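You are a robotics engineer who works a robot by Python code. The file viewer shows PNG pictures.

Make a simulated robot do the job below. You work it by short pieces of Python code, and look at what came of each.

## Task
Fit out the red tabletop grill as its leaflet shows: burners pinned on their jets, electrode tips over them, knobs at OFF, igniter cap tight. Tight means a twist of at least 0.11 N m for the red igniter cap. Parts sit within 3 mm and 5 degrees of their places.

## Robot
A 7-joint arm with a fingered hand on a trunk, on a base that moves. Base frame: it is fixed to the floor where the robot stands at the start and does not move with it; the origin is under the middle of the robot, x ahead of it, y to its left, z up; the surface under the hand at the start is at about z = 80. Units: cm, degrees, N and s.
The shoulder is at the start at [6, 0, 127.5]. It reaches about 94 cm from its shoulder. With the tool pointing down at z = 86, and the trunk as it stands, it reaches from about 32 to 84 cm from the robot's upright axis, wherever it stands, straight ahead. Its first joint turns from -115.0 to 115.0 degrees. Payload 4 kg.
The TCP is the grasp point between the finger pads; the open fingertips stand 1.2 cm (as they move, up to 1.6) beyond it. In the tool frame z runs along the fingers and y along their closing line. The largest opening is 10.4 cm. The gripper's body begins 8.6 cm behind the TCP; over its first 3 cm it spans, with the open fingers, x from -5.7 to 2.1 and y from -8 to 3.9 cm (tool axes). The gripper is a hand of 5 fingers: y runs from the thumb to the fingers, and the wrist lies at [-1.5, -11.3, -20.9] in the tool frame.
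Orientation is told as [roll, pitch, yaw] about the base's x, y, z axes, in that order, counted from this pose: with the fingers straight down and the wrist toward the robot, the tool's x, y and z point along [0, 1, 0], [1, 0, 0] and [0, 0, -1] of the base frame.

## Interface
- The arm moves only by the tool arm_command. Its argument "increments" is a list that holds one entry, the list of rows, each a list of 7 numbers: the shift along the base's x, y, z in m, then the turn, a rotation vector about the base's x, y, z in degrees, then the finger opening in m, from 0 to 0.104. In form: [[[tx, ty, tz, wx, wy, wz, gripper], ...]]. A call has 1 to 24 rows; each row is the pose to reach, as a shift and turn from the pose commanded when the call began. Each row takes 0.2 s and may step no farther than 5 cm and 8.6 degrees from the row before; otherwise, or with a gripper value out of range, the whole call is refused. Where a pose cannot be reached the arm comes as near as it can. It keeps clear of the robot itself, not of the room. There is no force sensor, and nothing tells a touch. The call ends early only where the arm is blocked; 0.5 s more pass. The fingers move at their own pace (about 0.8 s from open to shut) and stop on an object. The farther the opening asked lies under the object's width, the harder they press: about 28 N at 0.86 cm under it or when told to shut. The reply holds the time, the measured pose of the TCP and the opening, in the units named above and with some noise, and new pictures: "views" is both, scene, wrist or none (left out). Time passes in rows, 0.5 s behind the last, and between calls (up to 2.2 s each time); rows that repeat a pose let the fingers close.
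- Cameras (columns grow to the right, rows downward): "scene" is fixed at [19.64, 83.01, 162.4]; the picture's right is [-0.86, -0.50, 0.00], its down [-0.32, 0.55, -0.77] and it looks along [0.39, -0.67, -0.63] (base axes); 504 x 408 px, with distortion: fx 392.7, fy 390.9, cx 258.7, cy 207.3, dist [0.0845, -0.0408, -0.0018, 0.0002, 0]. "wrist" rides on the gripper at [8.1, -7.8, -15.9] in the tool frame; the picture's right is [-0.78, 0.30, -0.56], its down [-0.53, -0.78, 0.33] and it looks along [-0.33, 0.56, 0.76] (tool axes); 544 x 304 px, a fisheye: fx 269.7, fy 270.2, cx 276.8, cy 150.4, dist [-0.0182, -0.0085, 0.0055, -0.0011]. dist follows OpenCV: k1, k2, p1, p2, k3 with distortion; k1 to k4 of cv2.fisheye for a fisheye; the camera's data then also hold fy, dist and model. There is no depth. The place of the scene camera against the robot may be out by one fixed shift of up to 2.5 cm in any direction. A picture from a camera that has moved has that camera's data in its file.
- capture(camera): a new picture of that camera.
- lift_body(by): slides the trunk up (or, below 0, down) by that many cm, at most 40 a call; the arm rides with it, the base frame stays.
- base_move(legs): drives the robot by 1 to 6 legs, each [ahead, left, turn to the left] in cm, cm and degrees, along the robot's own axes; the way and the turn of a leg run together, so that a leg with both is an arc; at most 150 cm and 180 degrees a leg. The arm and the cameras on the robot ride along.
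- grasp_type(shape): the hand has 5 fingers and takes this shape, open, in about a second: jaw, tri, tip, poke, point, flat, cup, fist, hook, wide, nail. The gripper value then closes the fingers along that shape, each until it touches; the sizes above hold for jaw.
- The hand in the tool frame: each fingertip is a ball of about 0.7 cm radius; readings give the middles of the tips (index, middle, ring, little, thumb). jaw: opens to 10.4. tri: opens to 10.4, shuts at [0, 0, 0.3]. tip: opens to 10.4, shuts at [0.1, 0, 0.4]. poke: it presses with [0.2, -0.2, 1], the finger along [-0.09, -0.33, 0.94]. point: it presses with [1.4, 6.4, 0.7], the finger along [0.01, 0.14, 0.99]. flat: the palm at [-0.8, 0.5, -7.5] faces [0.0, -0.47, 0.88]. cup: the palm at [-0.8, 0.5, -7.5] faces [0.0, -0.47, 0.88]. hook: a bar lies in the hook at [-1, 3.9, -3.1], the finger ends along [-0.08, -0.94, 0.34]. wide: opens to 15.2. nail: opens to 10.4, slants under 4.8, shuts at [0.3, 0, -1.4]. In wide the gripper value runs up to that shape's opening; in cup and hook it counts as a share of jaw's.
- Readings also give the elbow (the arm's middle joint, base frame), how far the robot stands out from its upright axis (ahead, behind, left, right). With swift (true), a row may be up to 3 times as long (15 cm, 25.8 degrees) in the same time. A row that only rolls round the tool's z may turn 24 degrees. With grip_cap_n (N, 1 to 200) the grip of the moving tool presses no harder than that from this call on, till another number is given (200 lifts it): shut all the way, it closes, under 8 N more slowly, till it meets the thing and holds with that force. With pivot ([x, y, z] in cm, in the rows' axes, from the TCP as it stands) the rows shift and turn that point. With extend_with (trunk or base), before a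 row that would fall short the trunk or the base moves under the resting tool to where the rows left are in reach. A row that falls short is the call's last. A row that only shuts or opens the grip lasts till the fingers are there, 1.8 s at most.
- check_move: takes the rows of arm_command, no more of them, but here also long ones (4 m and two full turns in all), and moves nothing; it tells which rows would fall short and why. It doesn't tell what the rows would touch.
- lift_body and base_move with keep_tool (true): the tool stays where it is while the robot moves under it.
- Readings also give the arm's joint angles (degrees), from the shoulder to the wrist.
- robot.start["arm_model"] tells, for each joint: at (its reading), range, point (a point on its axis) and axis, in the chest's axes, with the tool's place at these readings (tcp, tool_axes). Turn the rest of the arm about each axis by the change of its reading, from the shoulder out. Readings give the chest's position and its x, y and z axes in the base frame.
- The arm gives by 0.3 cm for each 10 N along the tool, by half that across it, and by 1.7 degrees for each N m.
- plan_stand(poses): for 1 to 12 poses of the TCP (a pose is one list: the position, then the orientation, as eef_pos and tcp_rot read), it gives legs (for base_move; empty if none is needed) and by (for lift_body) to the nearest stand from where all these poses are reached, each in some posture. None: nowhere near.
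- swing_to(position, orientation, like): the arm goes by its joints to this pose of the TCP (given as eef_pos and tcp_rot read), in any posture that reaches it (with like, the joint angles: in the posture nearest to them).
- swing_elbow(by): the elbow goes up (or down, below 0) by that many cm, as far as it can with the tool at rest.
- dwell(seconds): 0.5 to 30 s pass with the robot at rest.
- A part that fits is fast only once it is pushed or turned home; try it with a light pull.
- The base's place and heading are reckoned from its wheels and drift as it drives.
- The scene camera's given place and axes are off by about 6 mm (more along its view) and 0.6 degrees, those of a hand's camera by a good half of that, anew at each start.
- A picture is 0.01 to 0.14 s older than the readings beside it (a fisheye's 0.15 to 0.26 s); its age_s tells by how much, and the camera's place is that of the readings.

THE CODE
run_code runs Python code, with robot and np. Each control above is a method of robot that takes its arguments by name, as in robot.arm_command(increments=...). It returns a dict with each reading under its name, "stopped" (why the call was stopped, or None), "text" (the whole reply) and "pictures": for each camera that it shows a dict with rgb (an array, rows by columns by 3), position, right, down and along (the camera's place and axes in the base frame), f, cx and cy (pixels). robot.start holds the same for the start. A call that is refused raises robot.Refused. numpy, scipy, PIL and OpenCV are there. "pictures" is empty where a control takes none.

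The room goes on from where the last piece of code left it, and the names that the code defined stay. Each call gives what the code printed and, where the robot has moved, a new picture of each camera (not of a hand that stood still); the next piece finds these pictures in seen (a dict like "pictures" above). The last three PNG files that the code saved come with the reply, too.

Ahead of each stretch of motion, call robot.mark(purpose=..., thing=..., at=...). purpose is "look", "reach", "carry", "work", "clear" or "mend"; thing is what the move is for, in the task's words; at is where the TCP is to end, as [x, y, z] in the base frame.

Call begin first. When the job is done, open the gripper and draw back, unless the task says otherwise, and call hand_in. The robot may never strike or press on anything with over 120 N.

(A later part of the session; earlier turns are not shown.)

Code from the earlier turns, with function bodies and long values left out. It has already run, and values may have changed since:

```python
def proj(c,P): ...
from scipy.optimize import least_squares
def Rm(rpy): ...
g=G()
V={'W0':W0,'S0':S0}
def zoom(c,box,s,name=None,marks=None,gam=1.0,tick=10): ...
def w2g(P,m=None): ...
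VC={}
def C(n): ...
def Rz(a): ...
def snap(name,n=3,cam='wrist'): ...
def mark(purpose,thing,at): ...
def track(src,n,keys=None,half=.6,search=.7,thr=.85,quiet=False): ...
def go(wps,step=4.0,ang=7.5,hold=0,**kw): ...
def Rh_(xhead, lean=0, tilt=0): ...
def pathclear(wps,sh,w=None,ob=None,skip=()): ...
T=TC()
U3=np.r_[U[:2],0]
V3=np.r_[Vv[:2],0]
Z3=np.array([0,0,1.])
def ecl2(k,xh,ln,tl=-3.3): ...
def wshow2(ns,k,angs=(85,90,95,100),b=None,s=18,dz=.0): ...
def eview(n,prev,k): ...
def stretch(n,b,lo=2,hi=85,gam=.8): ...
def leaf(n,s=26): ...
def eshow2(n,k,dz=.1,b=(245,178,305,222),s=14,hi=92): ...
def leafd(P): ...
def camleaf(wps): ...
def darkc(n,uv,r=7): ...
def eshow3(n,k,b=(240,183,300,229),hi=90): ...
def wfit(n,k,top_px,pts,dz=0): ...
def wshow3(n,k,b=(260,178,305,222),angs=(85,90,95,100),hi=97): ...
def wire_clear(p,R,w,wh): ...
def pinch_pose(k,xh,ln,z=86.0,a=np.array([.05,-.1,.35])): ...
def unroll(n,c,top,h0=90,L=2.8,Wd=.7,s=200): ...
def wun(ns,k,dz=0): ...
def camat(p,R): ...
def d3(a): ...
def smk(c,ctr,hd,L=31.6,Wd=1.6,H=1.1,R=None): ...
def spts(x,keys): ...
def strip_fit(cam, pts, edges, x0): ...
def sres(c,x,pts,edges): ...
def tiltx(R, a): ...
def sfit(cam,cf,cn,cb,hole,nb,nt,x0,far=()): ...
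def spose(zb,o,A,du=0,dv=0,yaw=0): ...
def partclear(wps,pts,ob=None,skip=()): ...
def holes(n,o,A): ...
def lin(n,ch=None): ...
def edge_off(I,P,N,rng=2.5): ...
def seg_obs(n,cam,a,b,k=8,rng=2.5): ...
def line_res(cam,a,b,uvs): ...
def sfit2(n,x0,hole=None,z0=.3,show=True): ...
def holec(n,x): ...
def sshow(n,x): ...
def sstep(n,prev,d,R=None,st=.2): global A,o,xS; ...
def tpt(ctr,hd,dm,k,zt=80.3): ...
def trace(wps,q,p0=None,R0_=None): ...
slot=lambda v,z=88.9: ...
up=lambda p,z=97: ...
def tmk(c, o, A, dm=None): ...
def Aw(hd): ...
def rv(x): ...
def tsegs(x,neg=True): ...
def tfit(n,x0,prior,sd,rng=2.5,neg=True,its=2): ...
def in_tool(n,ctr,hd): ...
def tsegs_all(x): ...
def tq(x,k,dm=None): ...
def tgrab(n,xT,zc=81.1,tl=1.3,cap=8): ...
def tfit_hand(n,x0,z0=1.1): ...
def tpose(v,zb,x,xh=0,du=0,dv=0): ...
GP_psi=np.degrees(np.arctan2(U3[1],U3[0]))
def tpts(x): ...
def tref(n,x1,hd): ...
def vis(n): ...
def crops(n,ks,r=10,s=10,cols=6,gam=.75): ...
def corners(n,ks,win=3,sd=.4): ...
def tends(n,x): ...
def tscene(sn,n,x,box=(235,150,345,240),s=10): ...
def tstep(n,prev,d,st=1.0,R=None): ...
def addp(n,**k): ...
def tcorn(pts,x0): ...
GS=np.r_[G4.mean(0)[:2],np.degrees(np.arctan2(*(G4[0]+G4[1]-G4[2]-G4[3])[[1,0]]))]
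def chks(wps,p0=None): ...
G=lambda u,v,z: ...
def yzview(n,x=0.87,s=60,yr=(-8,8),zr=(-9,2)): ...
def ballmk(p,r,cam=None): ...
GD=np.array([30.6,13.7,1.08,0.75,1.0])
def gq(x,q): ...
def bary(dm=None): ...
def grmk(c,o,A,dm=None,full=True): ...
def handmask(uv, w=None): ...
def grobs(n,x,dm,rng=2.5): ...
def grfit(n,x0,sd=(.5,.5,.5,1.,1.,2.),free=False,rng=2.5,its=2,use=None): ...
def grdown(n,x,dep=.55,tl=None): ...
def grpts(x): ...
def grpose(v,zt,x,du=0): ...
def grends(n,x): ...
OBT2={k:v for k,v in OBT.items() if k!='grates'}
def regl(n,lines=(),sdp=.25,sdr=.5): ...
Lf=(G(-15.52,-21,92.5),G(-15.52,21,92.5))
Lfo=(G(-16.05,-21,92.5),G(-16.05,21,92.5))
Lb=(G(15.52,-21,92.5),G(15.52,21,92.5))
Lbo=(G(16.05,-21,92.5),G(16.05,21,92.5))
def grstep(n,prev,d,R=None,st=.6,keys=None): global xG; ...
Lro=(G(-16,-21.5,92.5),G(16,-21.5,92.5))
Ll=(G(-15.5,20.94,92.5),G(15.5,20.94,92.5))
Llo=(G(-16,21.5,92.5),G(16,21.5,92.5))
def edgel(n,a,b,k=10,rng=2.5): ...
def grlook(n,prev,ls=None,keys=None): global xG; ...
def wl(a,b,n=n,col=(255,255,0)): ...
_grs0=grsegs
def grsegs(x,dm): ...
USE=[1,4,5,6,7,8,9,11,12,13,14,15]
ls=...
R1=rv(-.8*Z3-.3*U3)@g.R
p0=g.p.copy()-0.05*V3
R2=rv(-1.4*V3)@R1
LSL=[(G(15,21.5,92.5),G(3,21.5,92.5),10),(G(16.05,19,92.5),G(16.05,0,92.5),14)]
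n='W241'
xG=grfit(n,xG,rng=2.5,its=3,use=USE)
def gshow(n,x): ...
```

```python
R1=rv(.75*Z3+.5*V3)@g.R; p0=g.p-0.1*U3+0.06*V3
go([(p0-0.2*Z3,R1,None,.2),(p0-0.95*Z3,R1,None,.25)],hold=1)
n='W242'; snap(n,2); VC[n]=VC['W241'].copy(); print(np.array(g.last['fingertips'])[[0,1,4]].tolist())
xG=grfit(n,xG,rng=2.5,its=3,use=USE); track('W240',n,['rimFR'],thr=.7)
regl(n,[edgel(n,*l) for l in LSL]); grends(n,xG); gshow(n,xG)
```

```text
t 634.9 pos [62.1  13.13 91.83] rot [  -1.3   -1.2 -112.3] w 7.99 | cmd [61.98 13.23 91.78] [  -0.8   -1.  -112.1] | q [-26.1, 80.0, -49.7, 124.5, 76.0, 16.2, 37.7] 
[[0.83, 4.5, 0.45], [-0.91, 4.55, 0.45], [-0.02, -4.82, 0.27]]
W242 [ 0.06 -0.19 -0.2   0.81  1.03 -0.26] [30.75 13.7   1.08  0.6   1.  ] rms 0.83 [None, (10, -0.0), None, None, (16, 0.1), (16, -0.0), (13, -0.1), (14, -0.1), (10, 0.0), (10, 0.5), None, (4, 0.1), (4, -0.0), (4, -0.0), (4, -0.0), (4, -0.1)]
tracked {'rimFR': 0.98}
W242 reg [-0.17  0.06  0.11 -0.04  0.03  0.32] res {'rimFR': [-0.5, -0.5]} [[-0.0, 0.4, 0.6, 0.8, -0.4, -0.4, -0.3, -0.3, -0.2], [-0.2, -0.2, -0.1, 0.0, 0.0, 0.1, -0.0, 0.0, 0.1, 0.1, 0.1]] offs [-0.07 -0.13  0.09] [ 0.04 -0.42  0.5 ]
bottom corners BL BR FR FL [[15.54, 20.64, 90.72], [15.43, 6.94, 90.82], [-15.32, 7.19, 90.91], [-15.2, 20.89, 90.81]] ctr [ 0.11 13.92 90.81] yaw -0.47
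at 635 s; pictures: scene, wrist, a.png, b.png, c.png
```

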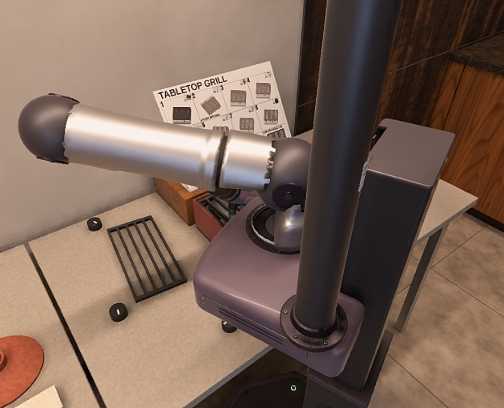

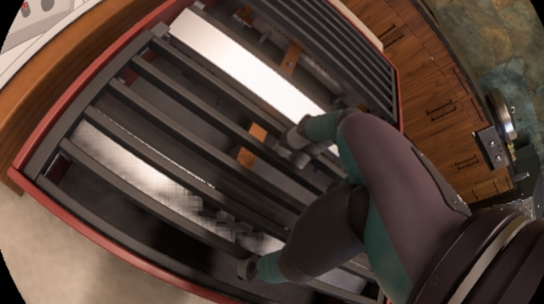

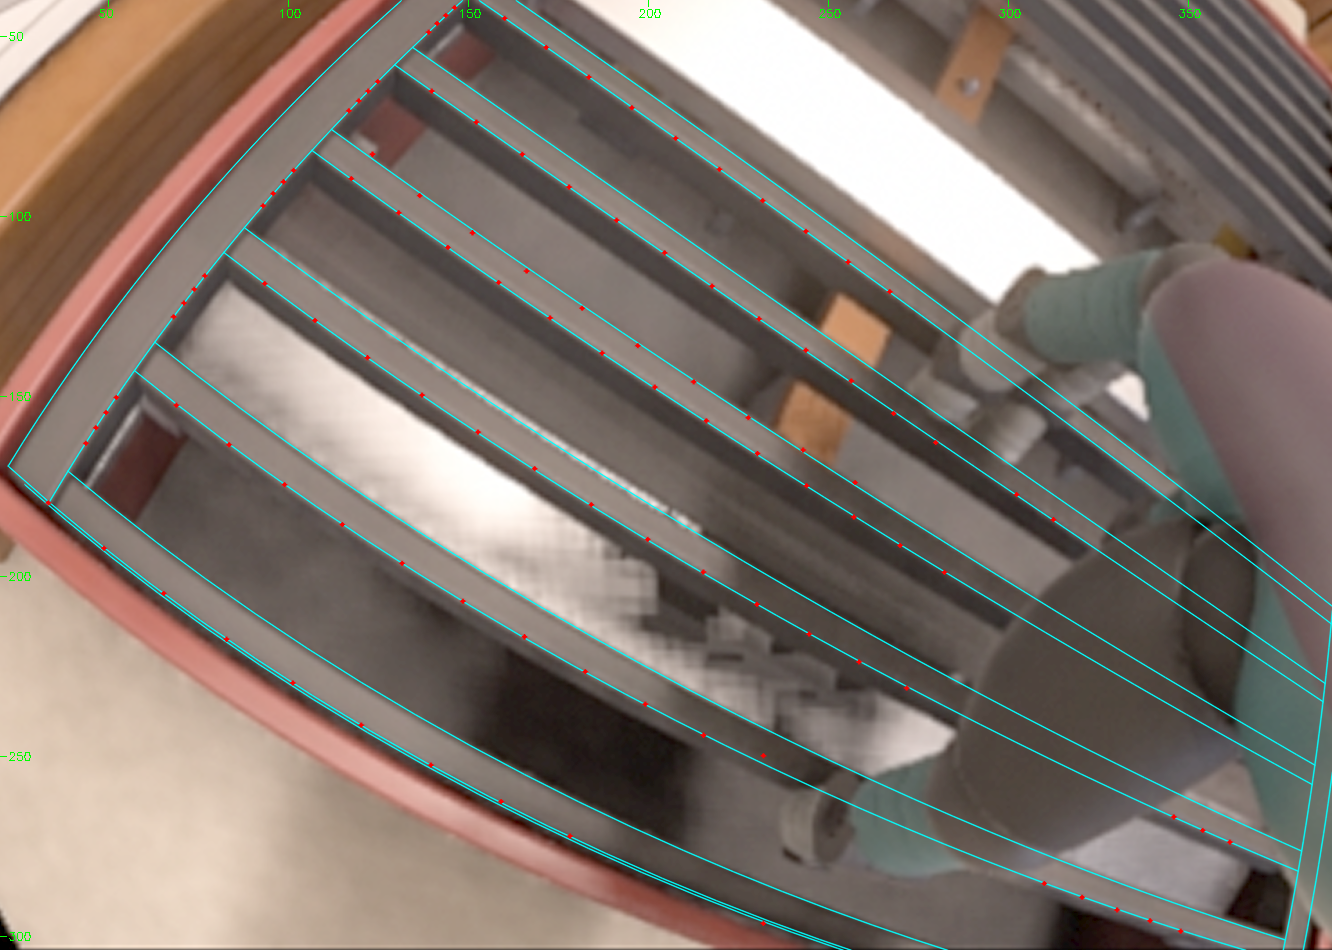

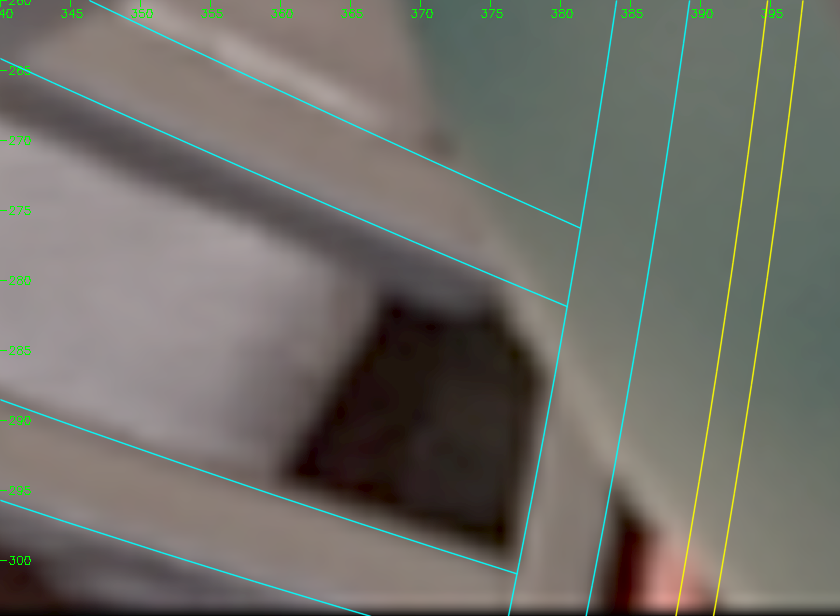

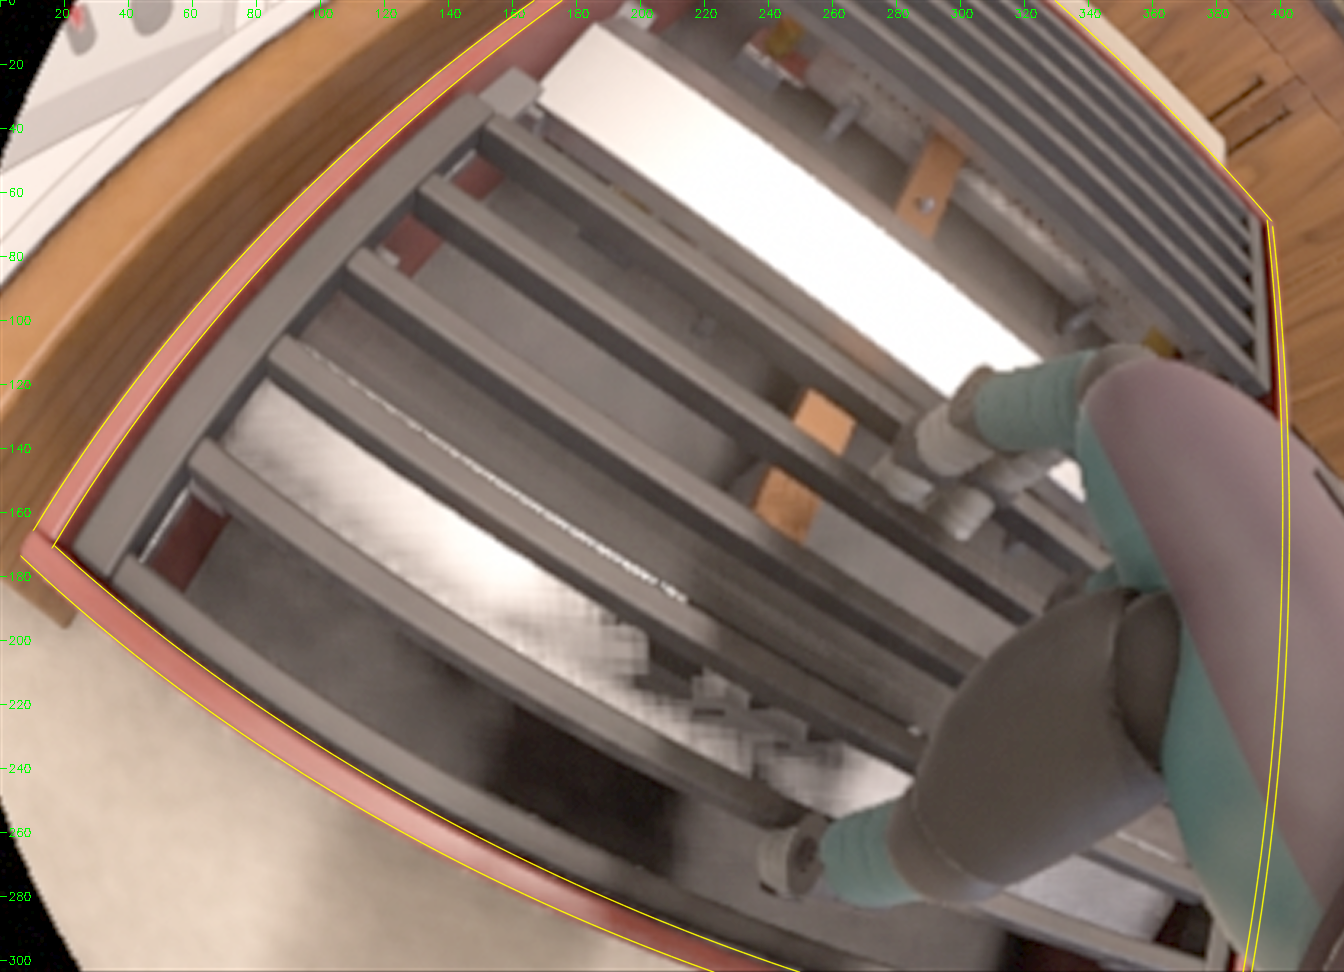

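```python
go([(g.p+0.1*V3-0.06*U3-0.15*Z3,rv(.35*Z3)@g.R,None,.2)],hold=0)
mark('clear','grate',g.p+4.5*Z3)
go([(None,None,8.8)],hold=2); print(np.array(g.last['fingertips'])[[0,1,4]].tolist())
go([(g.p+1.6*Z3,None,None,.8),(g.p+4.6*Z3+1*V3,Rh_(0),None,2)],hold=1)
n='W243'; snap(n,2); VC[n]=VC['W242'].copy(); track('W240',n,['rimFR'],thr=.7); regl(n,[edgel(n,*l) for l in LSL]+[edgel(n,G(-15.52,14,92.5),G(-15.52,20,92.5),8,1.5)])
x=grfit(n,in_tool(n,G(0,14,91.95),GP_psi),rng=2,its=3); grends(n,x); gshow(n,x)
```

```text
t 635.6 pos [62.03 13.09 91.72] rot [  -0.9   -1.3 -111.8] w 7.99 | cmd [61.96 13.34 91.63] [  -0.8   -1.  -111.7] | q [-26.2, 80.0, -49.3, 124.7, 77.6, 15.5, 36.3] 
t 636.8 pos [61.99 13.31 91.63] rot [  -1.    -1.1 -111.7] w 8.57 | cmd [61.96 13.34 91.63] [  -0.8   -1.  -111.7] | q [-25.9, 80.0, -48.9, 124.7, 77.9, 15.2, 35.9] 
[[0.86, 4.89, 0.44], [-0.99, 4.84, 0.37], [-0.03, -5.11, 0.36]]
t 638.5 pos [62.28 14.19 96.17] rot [  -0.2   -0.1 -111.8] w 8.73 | cmd [62.33 14.27 96.23] [   0.     0.  -111.8] | q [-30.6, 74.4, -55.8, 129.0, 72.0, 19.8, 38.0] 
tracked {'rimFR': 0.97}
W243 reg [-0.11  0.03  0.02 -0.08 -0.24  0.37] res {'rimFR': [-0.6, 0.1]} [[1.3, 0.3, 0.4, 0.6, -0.4, -0.6, -0.9, -0.5, -0.6, 0.7], [-0.1, -0.2, -0.2, -0.1, -0.2, -0.1, 0.0, 0.1, 0.2, 0.2, 0.1, 0.1, 0.3, -0.0], [-0.2, 0.2, -0.1, 0.2, 0.1, -0.1]] offs [ 0.12 -0.16  0.05] [ 0.1  -0.04  0.19]
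W243 [ 0.2   0.89  4.17 -0.58 -0.12  0.14] [30.75 13.7   1.08  0.6   1.  ] rms 1.3 [(12, 0.0), (4, 2.4), (11, 0.8), (10, -0.0), (15, 0.0), (16, -0.1), (15, -0.1), (16, -0.1), (14, -0.0), (10, 0.3), (10, 0.4), (4, -0.2), (4, -0.3), (4, -0.2), (4, -0.2), (4, -0.1)]
bottom corners BL BR FR FL [[15.42, 20.64, 90.82], [15.34, 6.94, 90.98], [-15.41, 7.12, 91.04], [-15.33, 20.82, 90.88]] ctr [ 0.   13.88 90.93] yaw -0.33
at 639 s; pictures: scene, wrist, a.png, b.png, c.png
```

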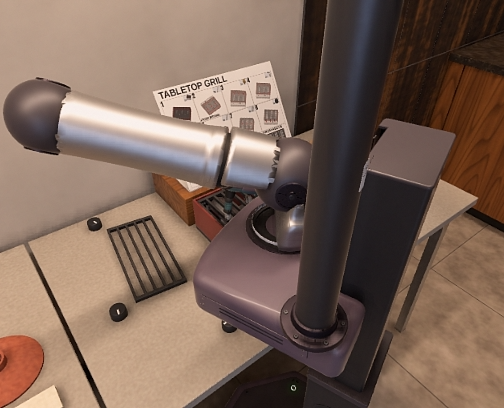

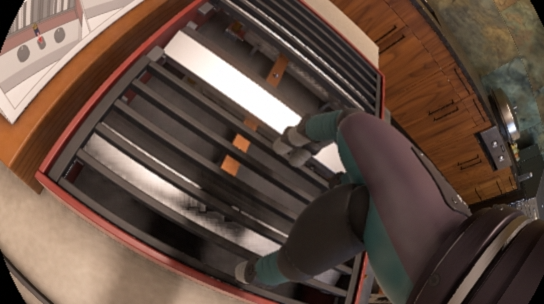

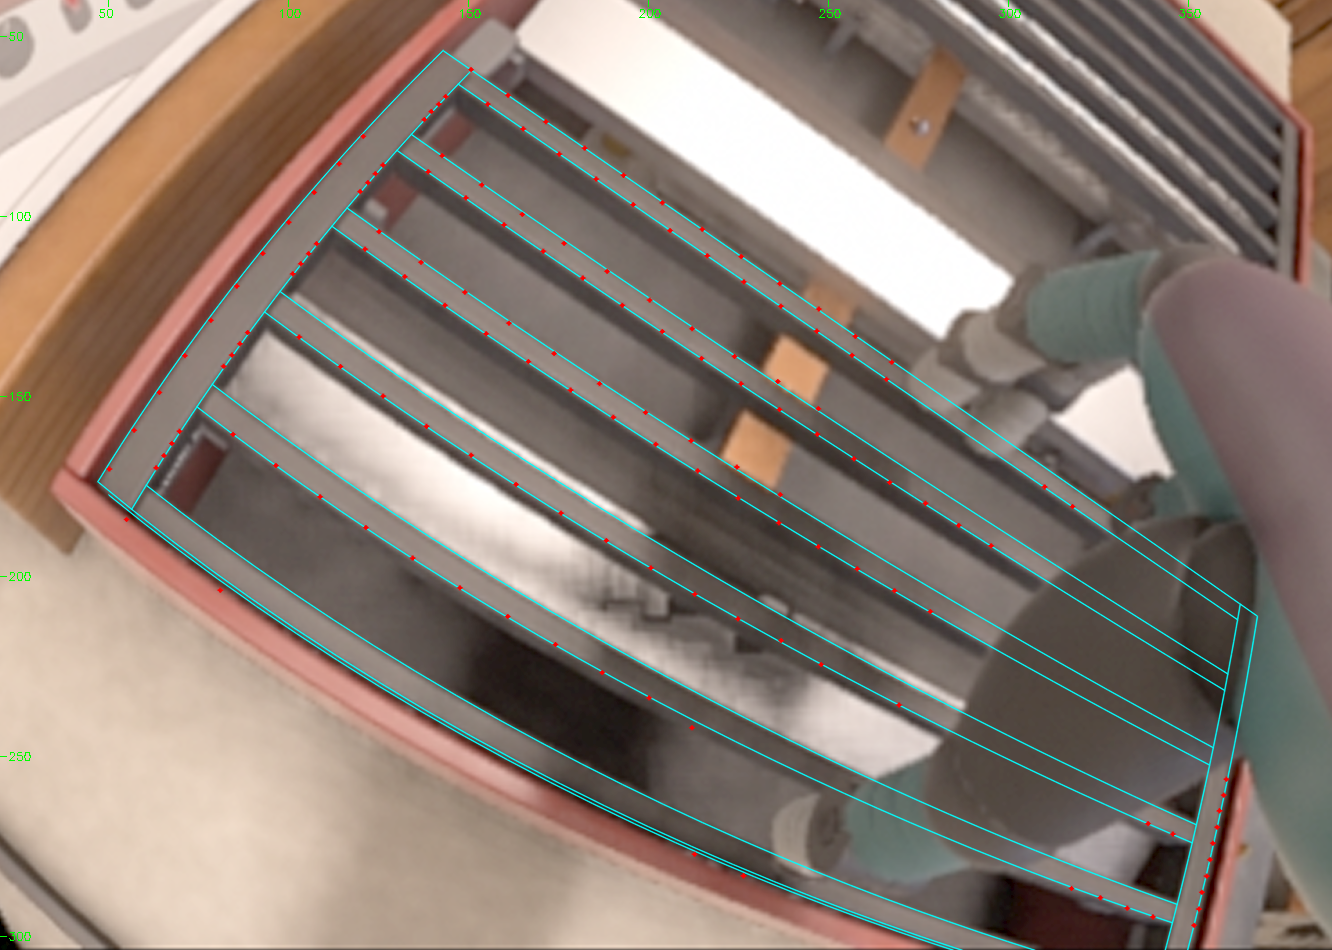

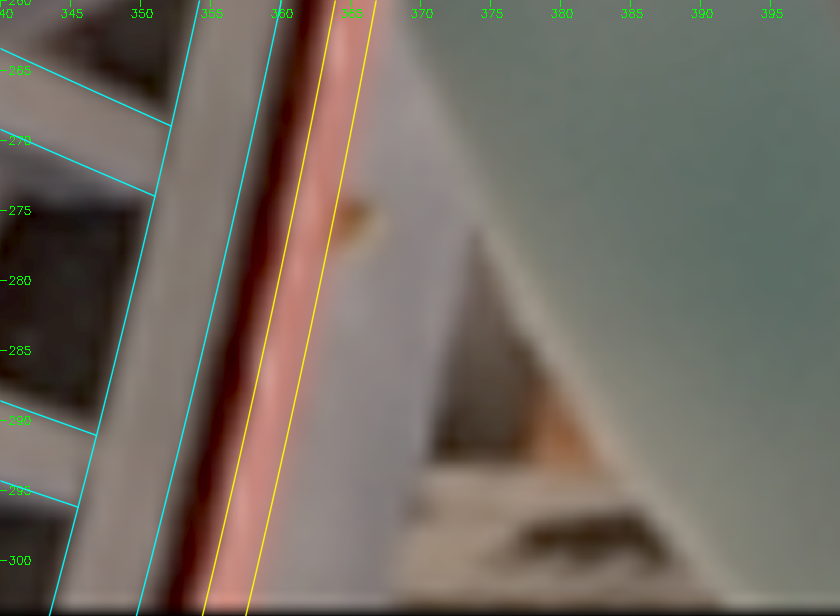

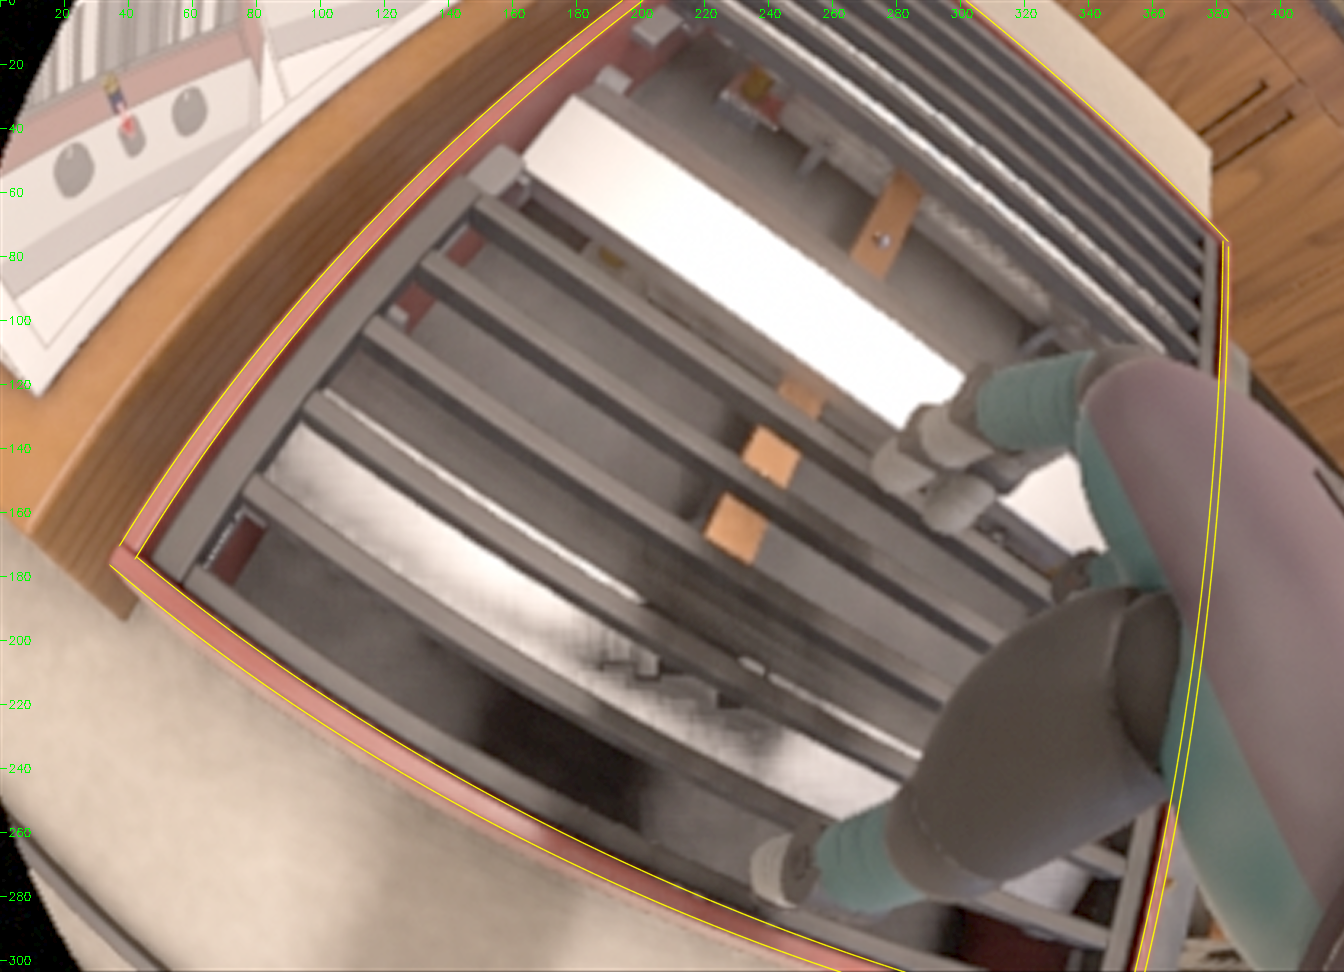

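```python
RG2=Rm([0.0,-1.2,-120.3]); pS=np.array([86.05,30.03,81.1])
mark('reach','grate',pS)
wps=[(G(3,22,97),None,None,3.5),(G(9,31,95.5),Rz(-4)@g.R,None,4.5),(pS+6*Z3-.8*V3,RG2,None,4),(pS+3*Z3,RG2,None,2)]
pathclear(wps,'tri',ob=OBT2)
go(wps,hold=1); snap('W244',3); print(np.array(g.last['fingertips'])[[0,1,4]].tolist())
xG=grfit('W244',np.array([0,-.05,2.85,.5,0,0.1]),rng=3,its=3)
# bar height from the lower edges of the bars
def barH(n,x):
    ob=[(y,seg_obs(n,T,gq(x,(13,y-.3,1.15)),gq(x,(3,y-.3,1.15)),12,2.5)) for y in bary()[2:]]
    r=least_squares(lambda h:np.concatenate([line_res(T,gq(x,(13,y-.3,h[0])),gq(x,(3,y-.3,h[0])),u) for y,u in ob]),[1.1],loss='soft_l1'); print('H',r.x,np.abs(r.fun).mean())
barH('W244',xG)
```

```text
min clear 2.69 ('index', 'left') row 4 of 13
t 641.5 pos [85.99 30.01 84.11] rot [  -0.3   -1.1 -120.3] w 8.73 | cmd [86.05 30.03 84.1 ] [   0.    -1.2 -120.3] | q [-41.1, 101.7, -64.2, 72.6, 52.0, 65.5, 104.2] 
[[0.9, 5.09, 0.4], [-0.9, 5.05, 0.42], [-0.03, -5.11, 0.36]]
W244 [ 0.08  0.21  2.97  0.79  0.31 -0.08] [30.75 13.7   1.08  0.6   1.  ] rms 1.82 [(12, 0.1), (14, -0.1), (14, 0.1), (5, 0.1), (15, 0.1), (17, -0.0), (15, 0.0), (16, 0.0), (12, 0.2), (7, -2.2), (10, -0.9), (4, -0.1), (4, -0.1), (4, -0.1), (4, -0.1), (4, -0.1)]
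H [1.069] 0.9908192416987094
at 642 s; pictures: scene, wrist, a.png
```

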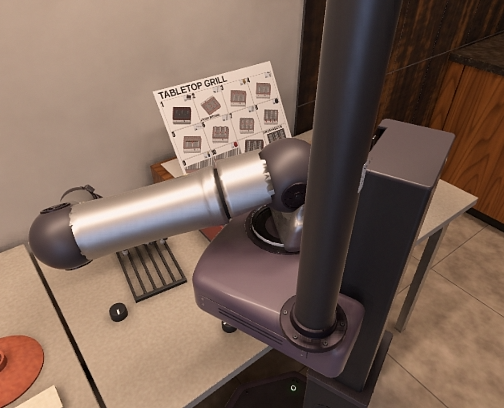

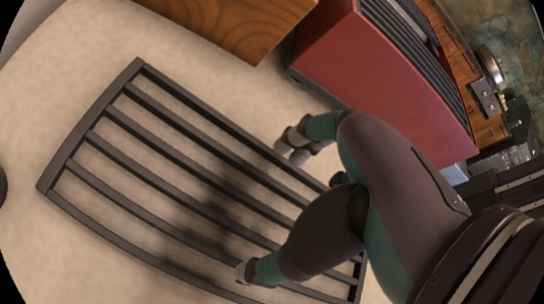

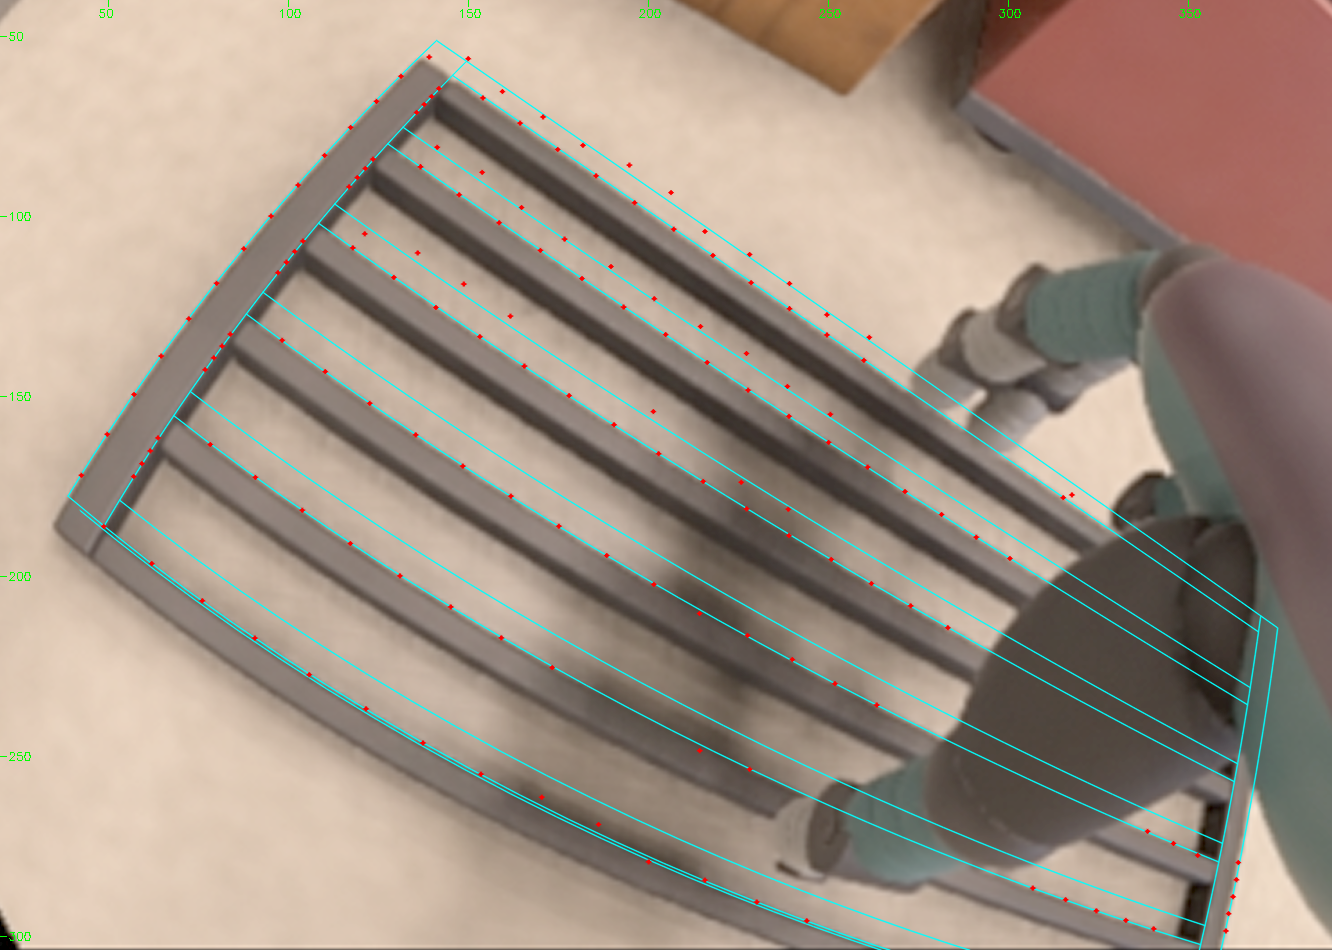

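```python
xG=grfit('W244',np.array([0.1,-.38,2.97,.79,0.31,-0.08]),rng=1.8,its=3); barH('W244',xG)
```

```text
W244 [ 0.1  -0.42  2.97  0.59  0.15  0.02] [30.75 13.7   1.08  0.6   1.  ] rms 0.43 [(13, -0.1), None, (14, 0.1), (5, 0.0), (12, 0.1), (18, 0.1), (17, -0.0), (15, 0.1), (15, 0.2), (10, -0.3), (10, -0.2), (4, -0.1), (4, -0.1), (4, -0.1), (4, -0.1), (4, -0.1)]
H [1.213] 0.15606003264667
at 642 s; pictures: a.png
```

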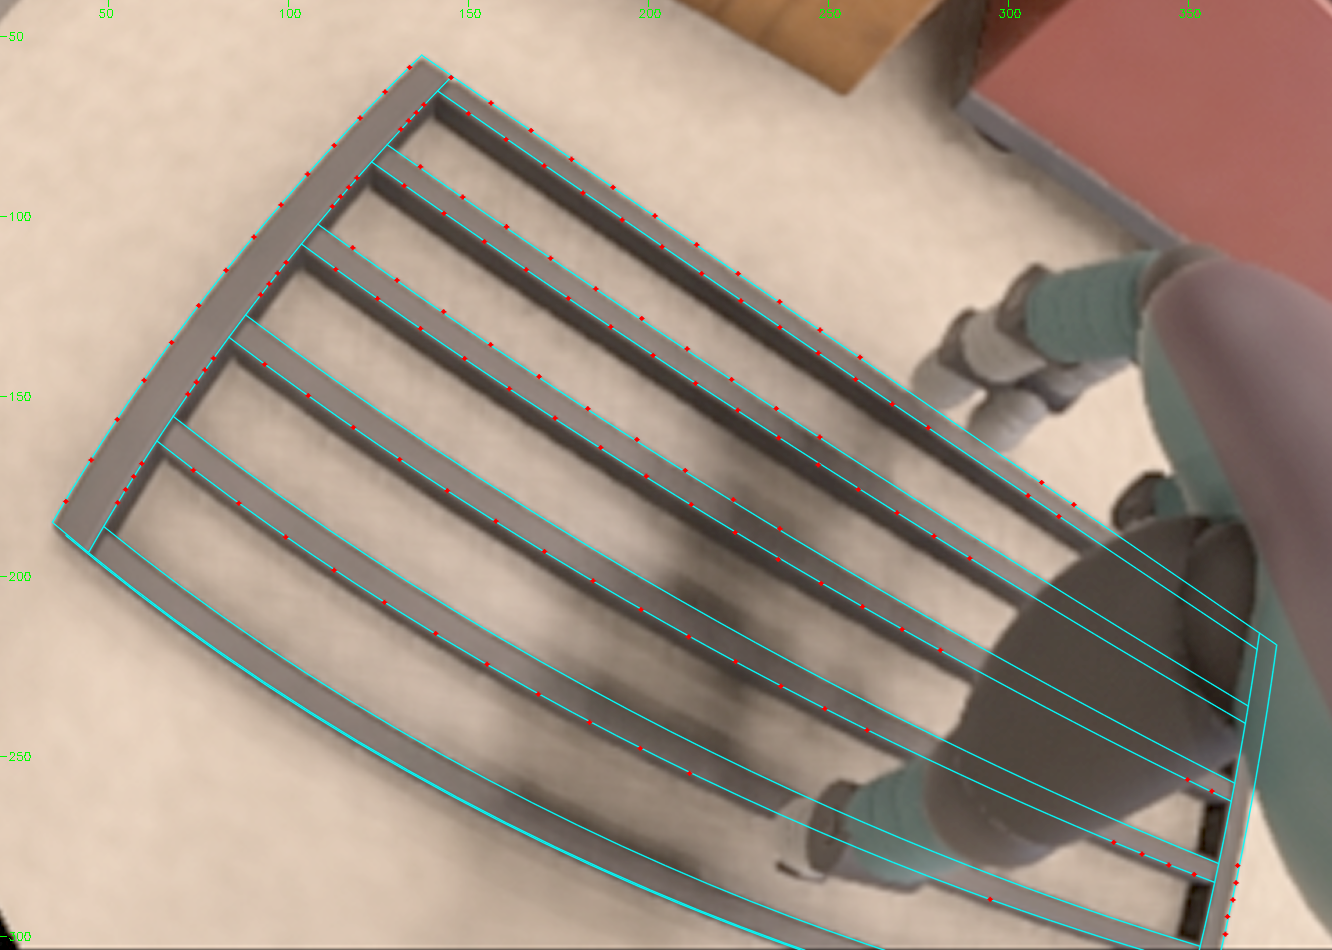

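```python
GD[2]=1.2
pg,Rg=grdown('W244',xG,.6); pg=pg-0.08*d3(GS[2])
go([(pg+1.6*Z3,Rg,None,1.5),(pg,Rg,None,.6)],hold=1); snap('W245',2); print(np.array(g.last['fingertips'])[[0,1,4]].tolist())
xG=grfit('W245',np.array([0.08,-.04,-.17,.5,0,0]),rng=2.,its=3)
if abs(xG[1]+.04)<.15 and -.33<xG[2]<-.08:
    go([(None,None,0)],hold=3,grip_cap_n=28); print(np.array(g.last['fingertips'])[[0,1,4]].tolist())
    mark('carry','grate',G(0,0,91.8))
    go([(g.p+0.9*Z3,None,None,.3),(g.p+2.2*Z3,None,None,.5)],hold=1); snap('W246',2); print(np.array(g.last['fingertips'])[[0,1,4]].tolist())
    xG=grfit('W246',xG,rng=2.,its=3)
```

```text
[86.29 30.29 80.87] [   0.1   -1.1 -120.3]
t 643.2 pos [86.22 30.4  81.17] rot [  -0.2   -1.1 -120.3] w 8.68 | cmd [86.22 30.33 80.87] [   0.1   -1.1 -120.3] | q [-40.0, 105.4, -64.0, 68.1, 53.3, 65.5, 106.9] 
[[0.9, 5.09, 0.4], [-0.9, 5.05, 0.42], [-0.03, -5.11, 0.36]]
W245 [-0.09 -0.1  -0.38  1.94  0.46 -0.24] [30.75 13.7   1.2   0.6   1.  ] rms 0.97 [(10, -0.1), (12, 0.5), (14, 0.4), None, (15, -0.8), (15, -0.3), (13, 0.2), (13, 0.2), (10, 0.1), (10, -0.3), (9, -0.1), (4, 0.1), (4, -0.1), (4, -0.3), (4, -0.3), (4, -0.5)]
at 643 s; pictures: scene, wrist, a.png
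```

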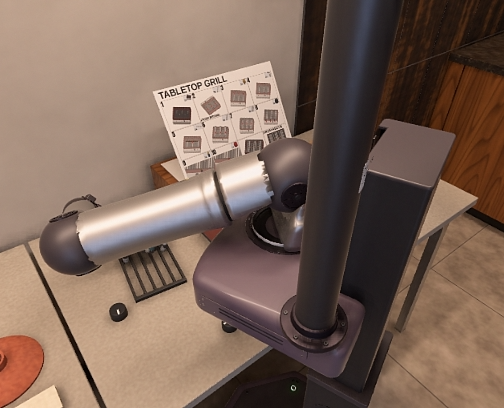

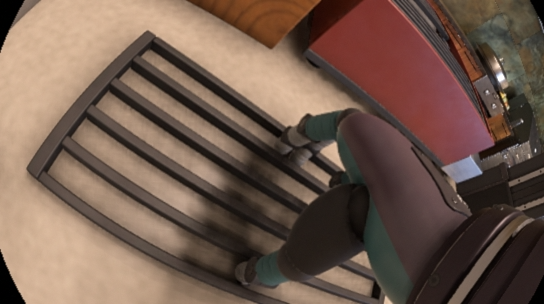

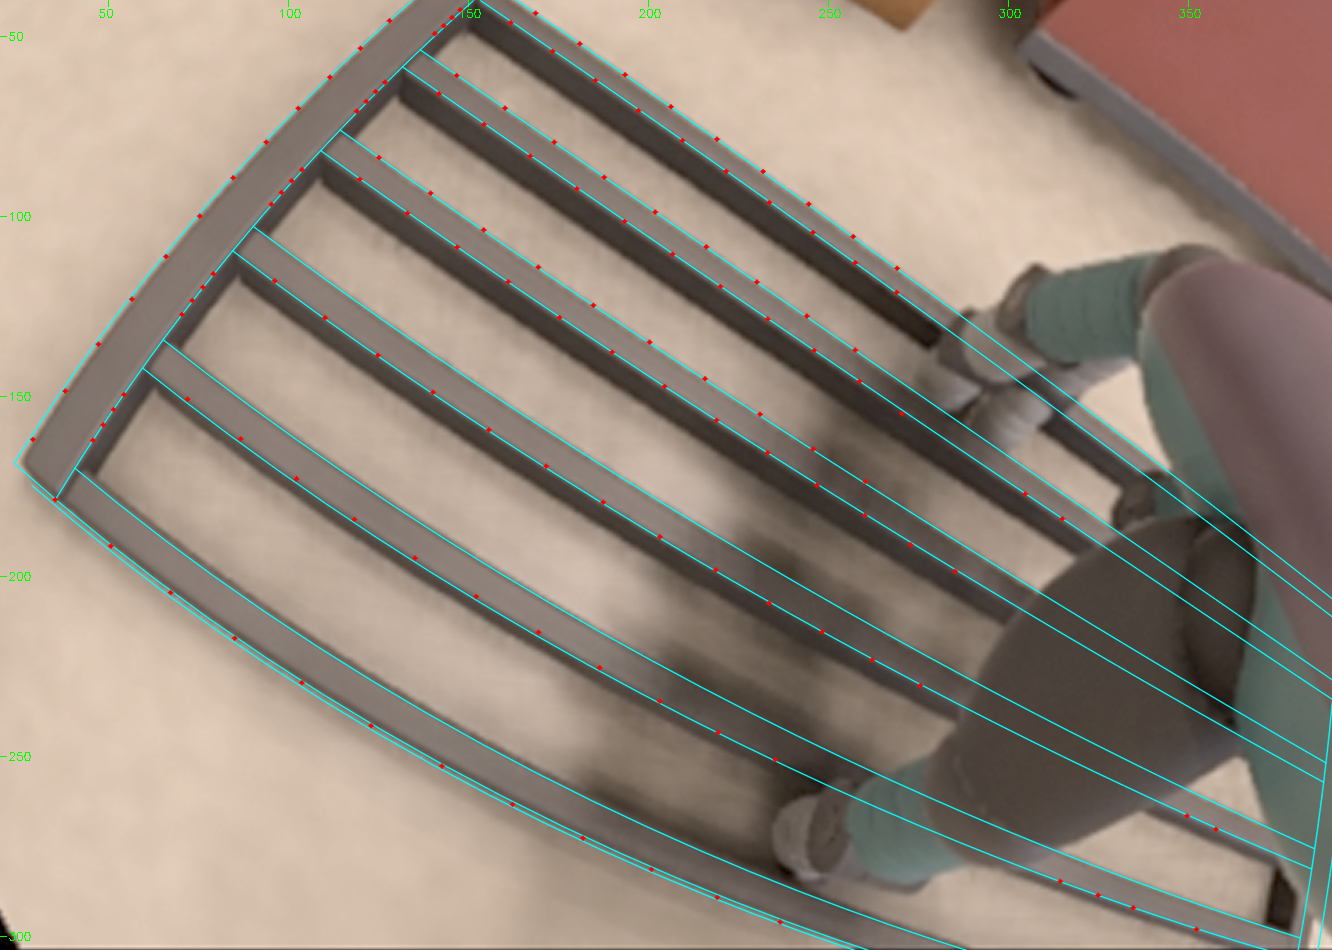

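```python
xG=grfit('W245',np.array([0.08,-.04,-.1,.5,0,0]),rng=1.8,its=3,use=[0,2,4,5,6,7,8,9,10,11,12,13,14,15])
```

```text
W245 [ 0.06 -0.   -0.15  0.62 -0.05  0.1 ] [30.75 13.7   1.2   0.6   1.  ] rms 0.53 [(11, -0.0), None, (14, 0.1), None, (16, 0.1), (16, 0.0), (13, -0.0), (13, 0.1), (10, 0.2), (10, -0.3), (10, -0.2), (4, 0.0), (4, -0.1), (4, -0.1), (4, -0.1), (4, -0.2)]
at 643 s; pictures: a.png
```

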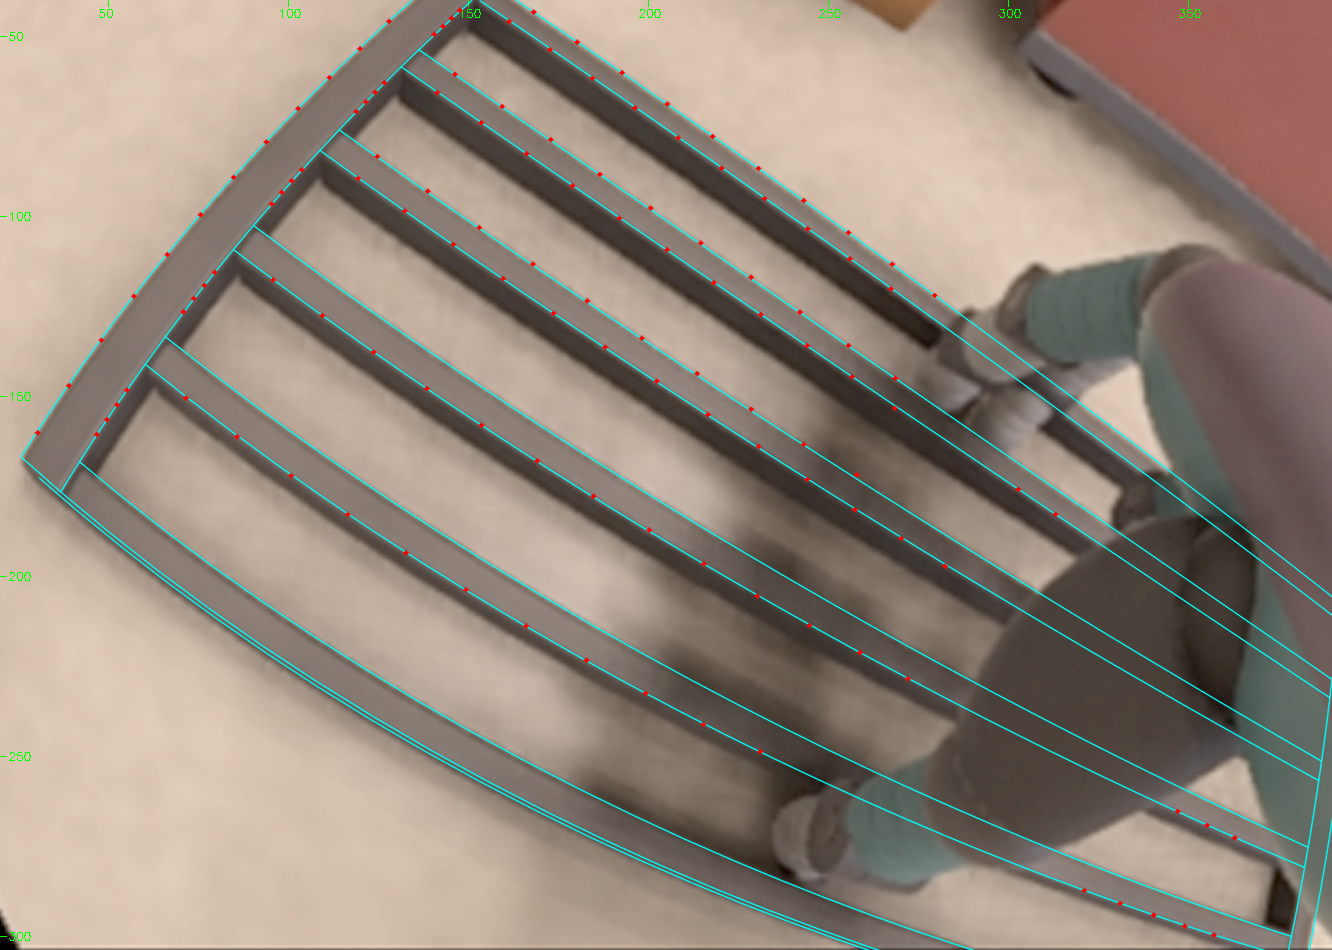

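```python
USE2=[0,2,4,5,6,7,8,9,10,11,12,13,14,15]
go([(g.p+.17*Z3,None,0)],hold=4,grip_cap_n=28); print(np.array(g.last['fingertips'])[[0,1,4]].tolist())
mark('carry','grate',G(0,0,91.8))
go([(g.p+0.9*Z3,None,None,.3),(g.p+2.0*Z3,None,None,.5)],hold=1); snap('W246',2); print(np.array(g.last['fingertips'])[[0,1,4]].tolist())
xG=grfit('W246',xG,rng=2.,its=3,use=USE2)
```

```text
t 644.7 pos [86.23 30.4  81.2 ] rot [  -0.2   -0.8 -120.4] w 8.01 | cmd [86.22 30.33 81.04] [   0.1   -1.1 -120.3] | q [-39.9, 105.2, -63.8, 68.4, 53.4, 65.3, 106.6] 
[[0.88, 4.76, 0.31], [-0.86, 4.73, 0.41], [-0.05, -4.73, 0.32]]
t 646.4 pos [86.25 30.42 83.08] rot [   0.    -1.1 -120.3] w 8.01 | cmd [86.22 30.33 83.04] [   0.1   -1.1 -120.3] | q [-41.2, 103.0, -64.2, 71.2, 52.6, 65.5, 105.6] 
[[0.89, 4.63, 0.44], [-0.86, 4.73, 0.41], [0.02, -4.74, 0.32]]
W246 [ 0.06 -0.04 -0.03  0.18  0.23  0.12] [30.75 13.7   1.2   0.6   1.  ] rms 0.55 [(10, 0.1), None, (14, 0.1), None, (13, 0.1), (16, -0.0), (13, 0.0), (14, 0.1), (10, 0.1), (10, -0.4), (10, -0.2), (4, -0.0), (4, -0.1), (4, -0.1), (4, -0.2), (4, -0.2)]
at 646 s; pictures: scene, wrist, a.png
```

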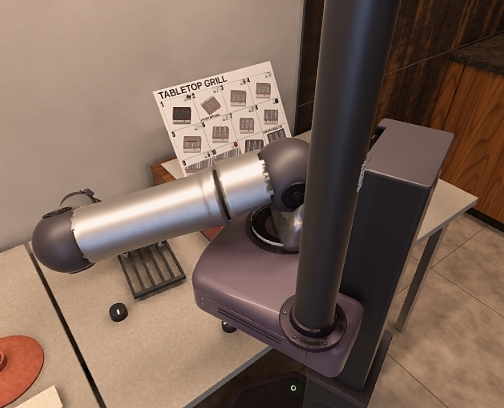

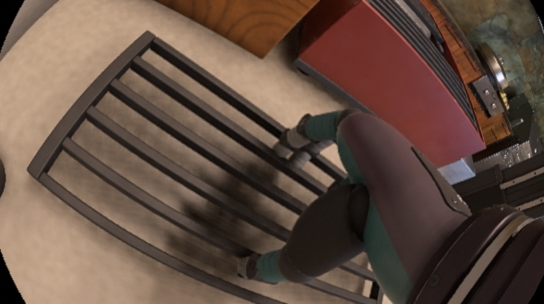

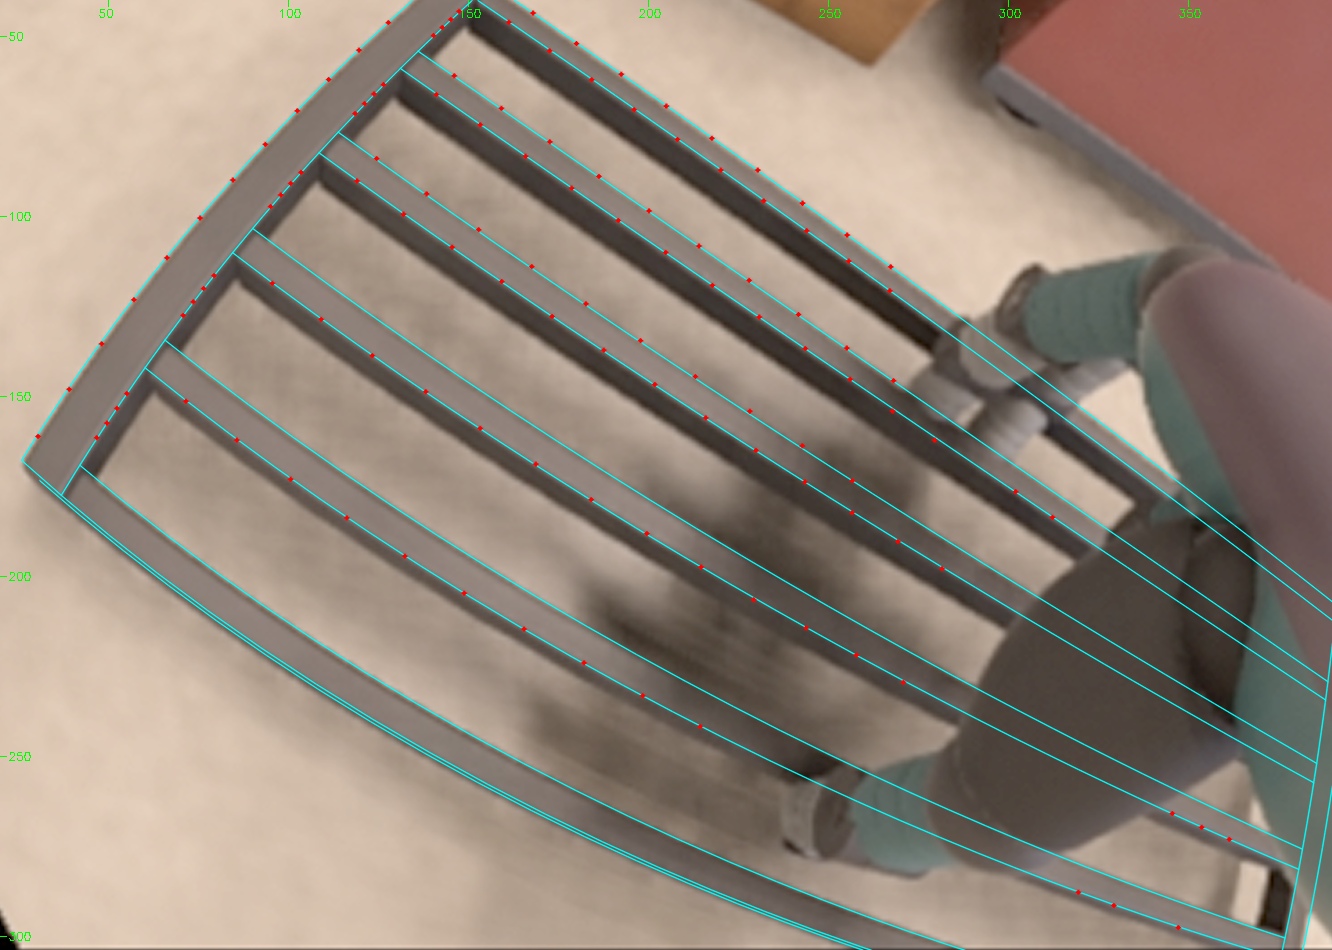

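```python
pT,RT=grpose(-0.05,94.75,xG,du=-.12); RT=rv(1.5*V3)@RT
gc=w2g(g.p); wps=[(g.p+1*Z3,None,None,1.0),(G(gc[0]-3,gc[1]+.5,88.5),None,None,1.5),(G(7,37,93.8),Rz(3)@g.R,None,2),(G(3,33,95.6),RT,None,2),(G(2,31.5,95.8),RT,None,1.8)]
partclear(wps,grpts(xG),OBT2)
go(wps,hold=0); n='W247'; snap(n,2); print(np.array(g.last['fingertips'])[[0,1,4]].tolist())
xG=grfit(n,xG,rng=2.,its=3,use=USE2)
```

```text
part clear (2.38, 'table', 0, array([86.2, 30.3, 84. ]))
t 649.9 pos [70.44 29.18 95.75] rot [  -1.9    0.  -111.8] w 8.0 | cmd [70.46 29.13 95.8 ] [  -1.7   -0.2 -111.7] | q [-60.2, 84.2, -64.0, 117.2, 56.0, 49.9, 76.8] 
[[0.89, 4.63, 0.44], [-0.86, 4.73, 0.41], [0.02, -4.74, 0.32]]
W247 [ 0.11 -0.03  0.04  0.04  0.8   0.25] [30.75 13.7   1.2   0.6   1.  ] rms 1.09 [(11, 0.1), None, (14, 0.2), None, (14, 0.2), (16, -0.1), (13, -0.2), (14, -0.1), (10, -0.0), (10, 0.3), (10, 0.2), (4, -0.1), (4, -0.1), (4, -0.0), (4, -0.0), (4, -0.1)]
at 650 s; pictures: scene, wrist, a.png
```

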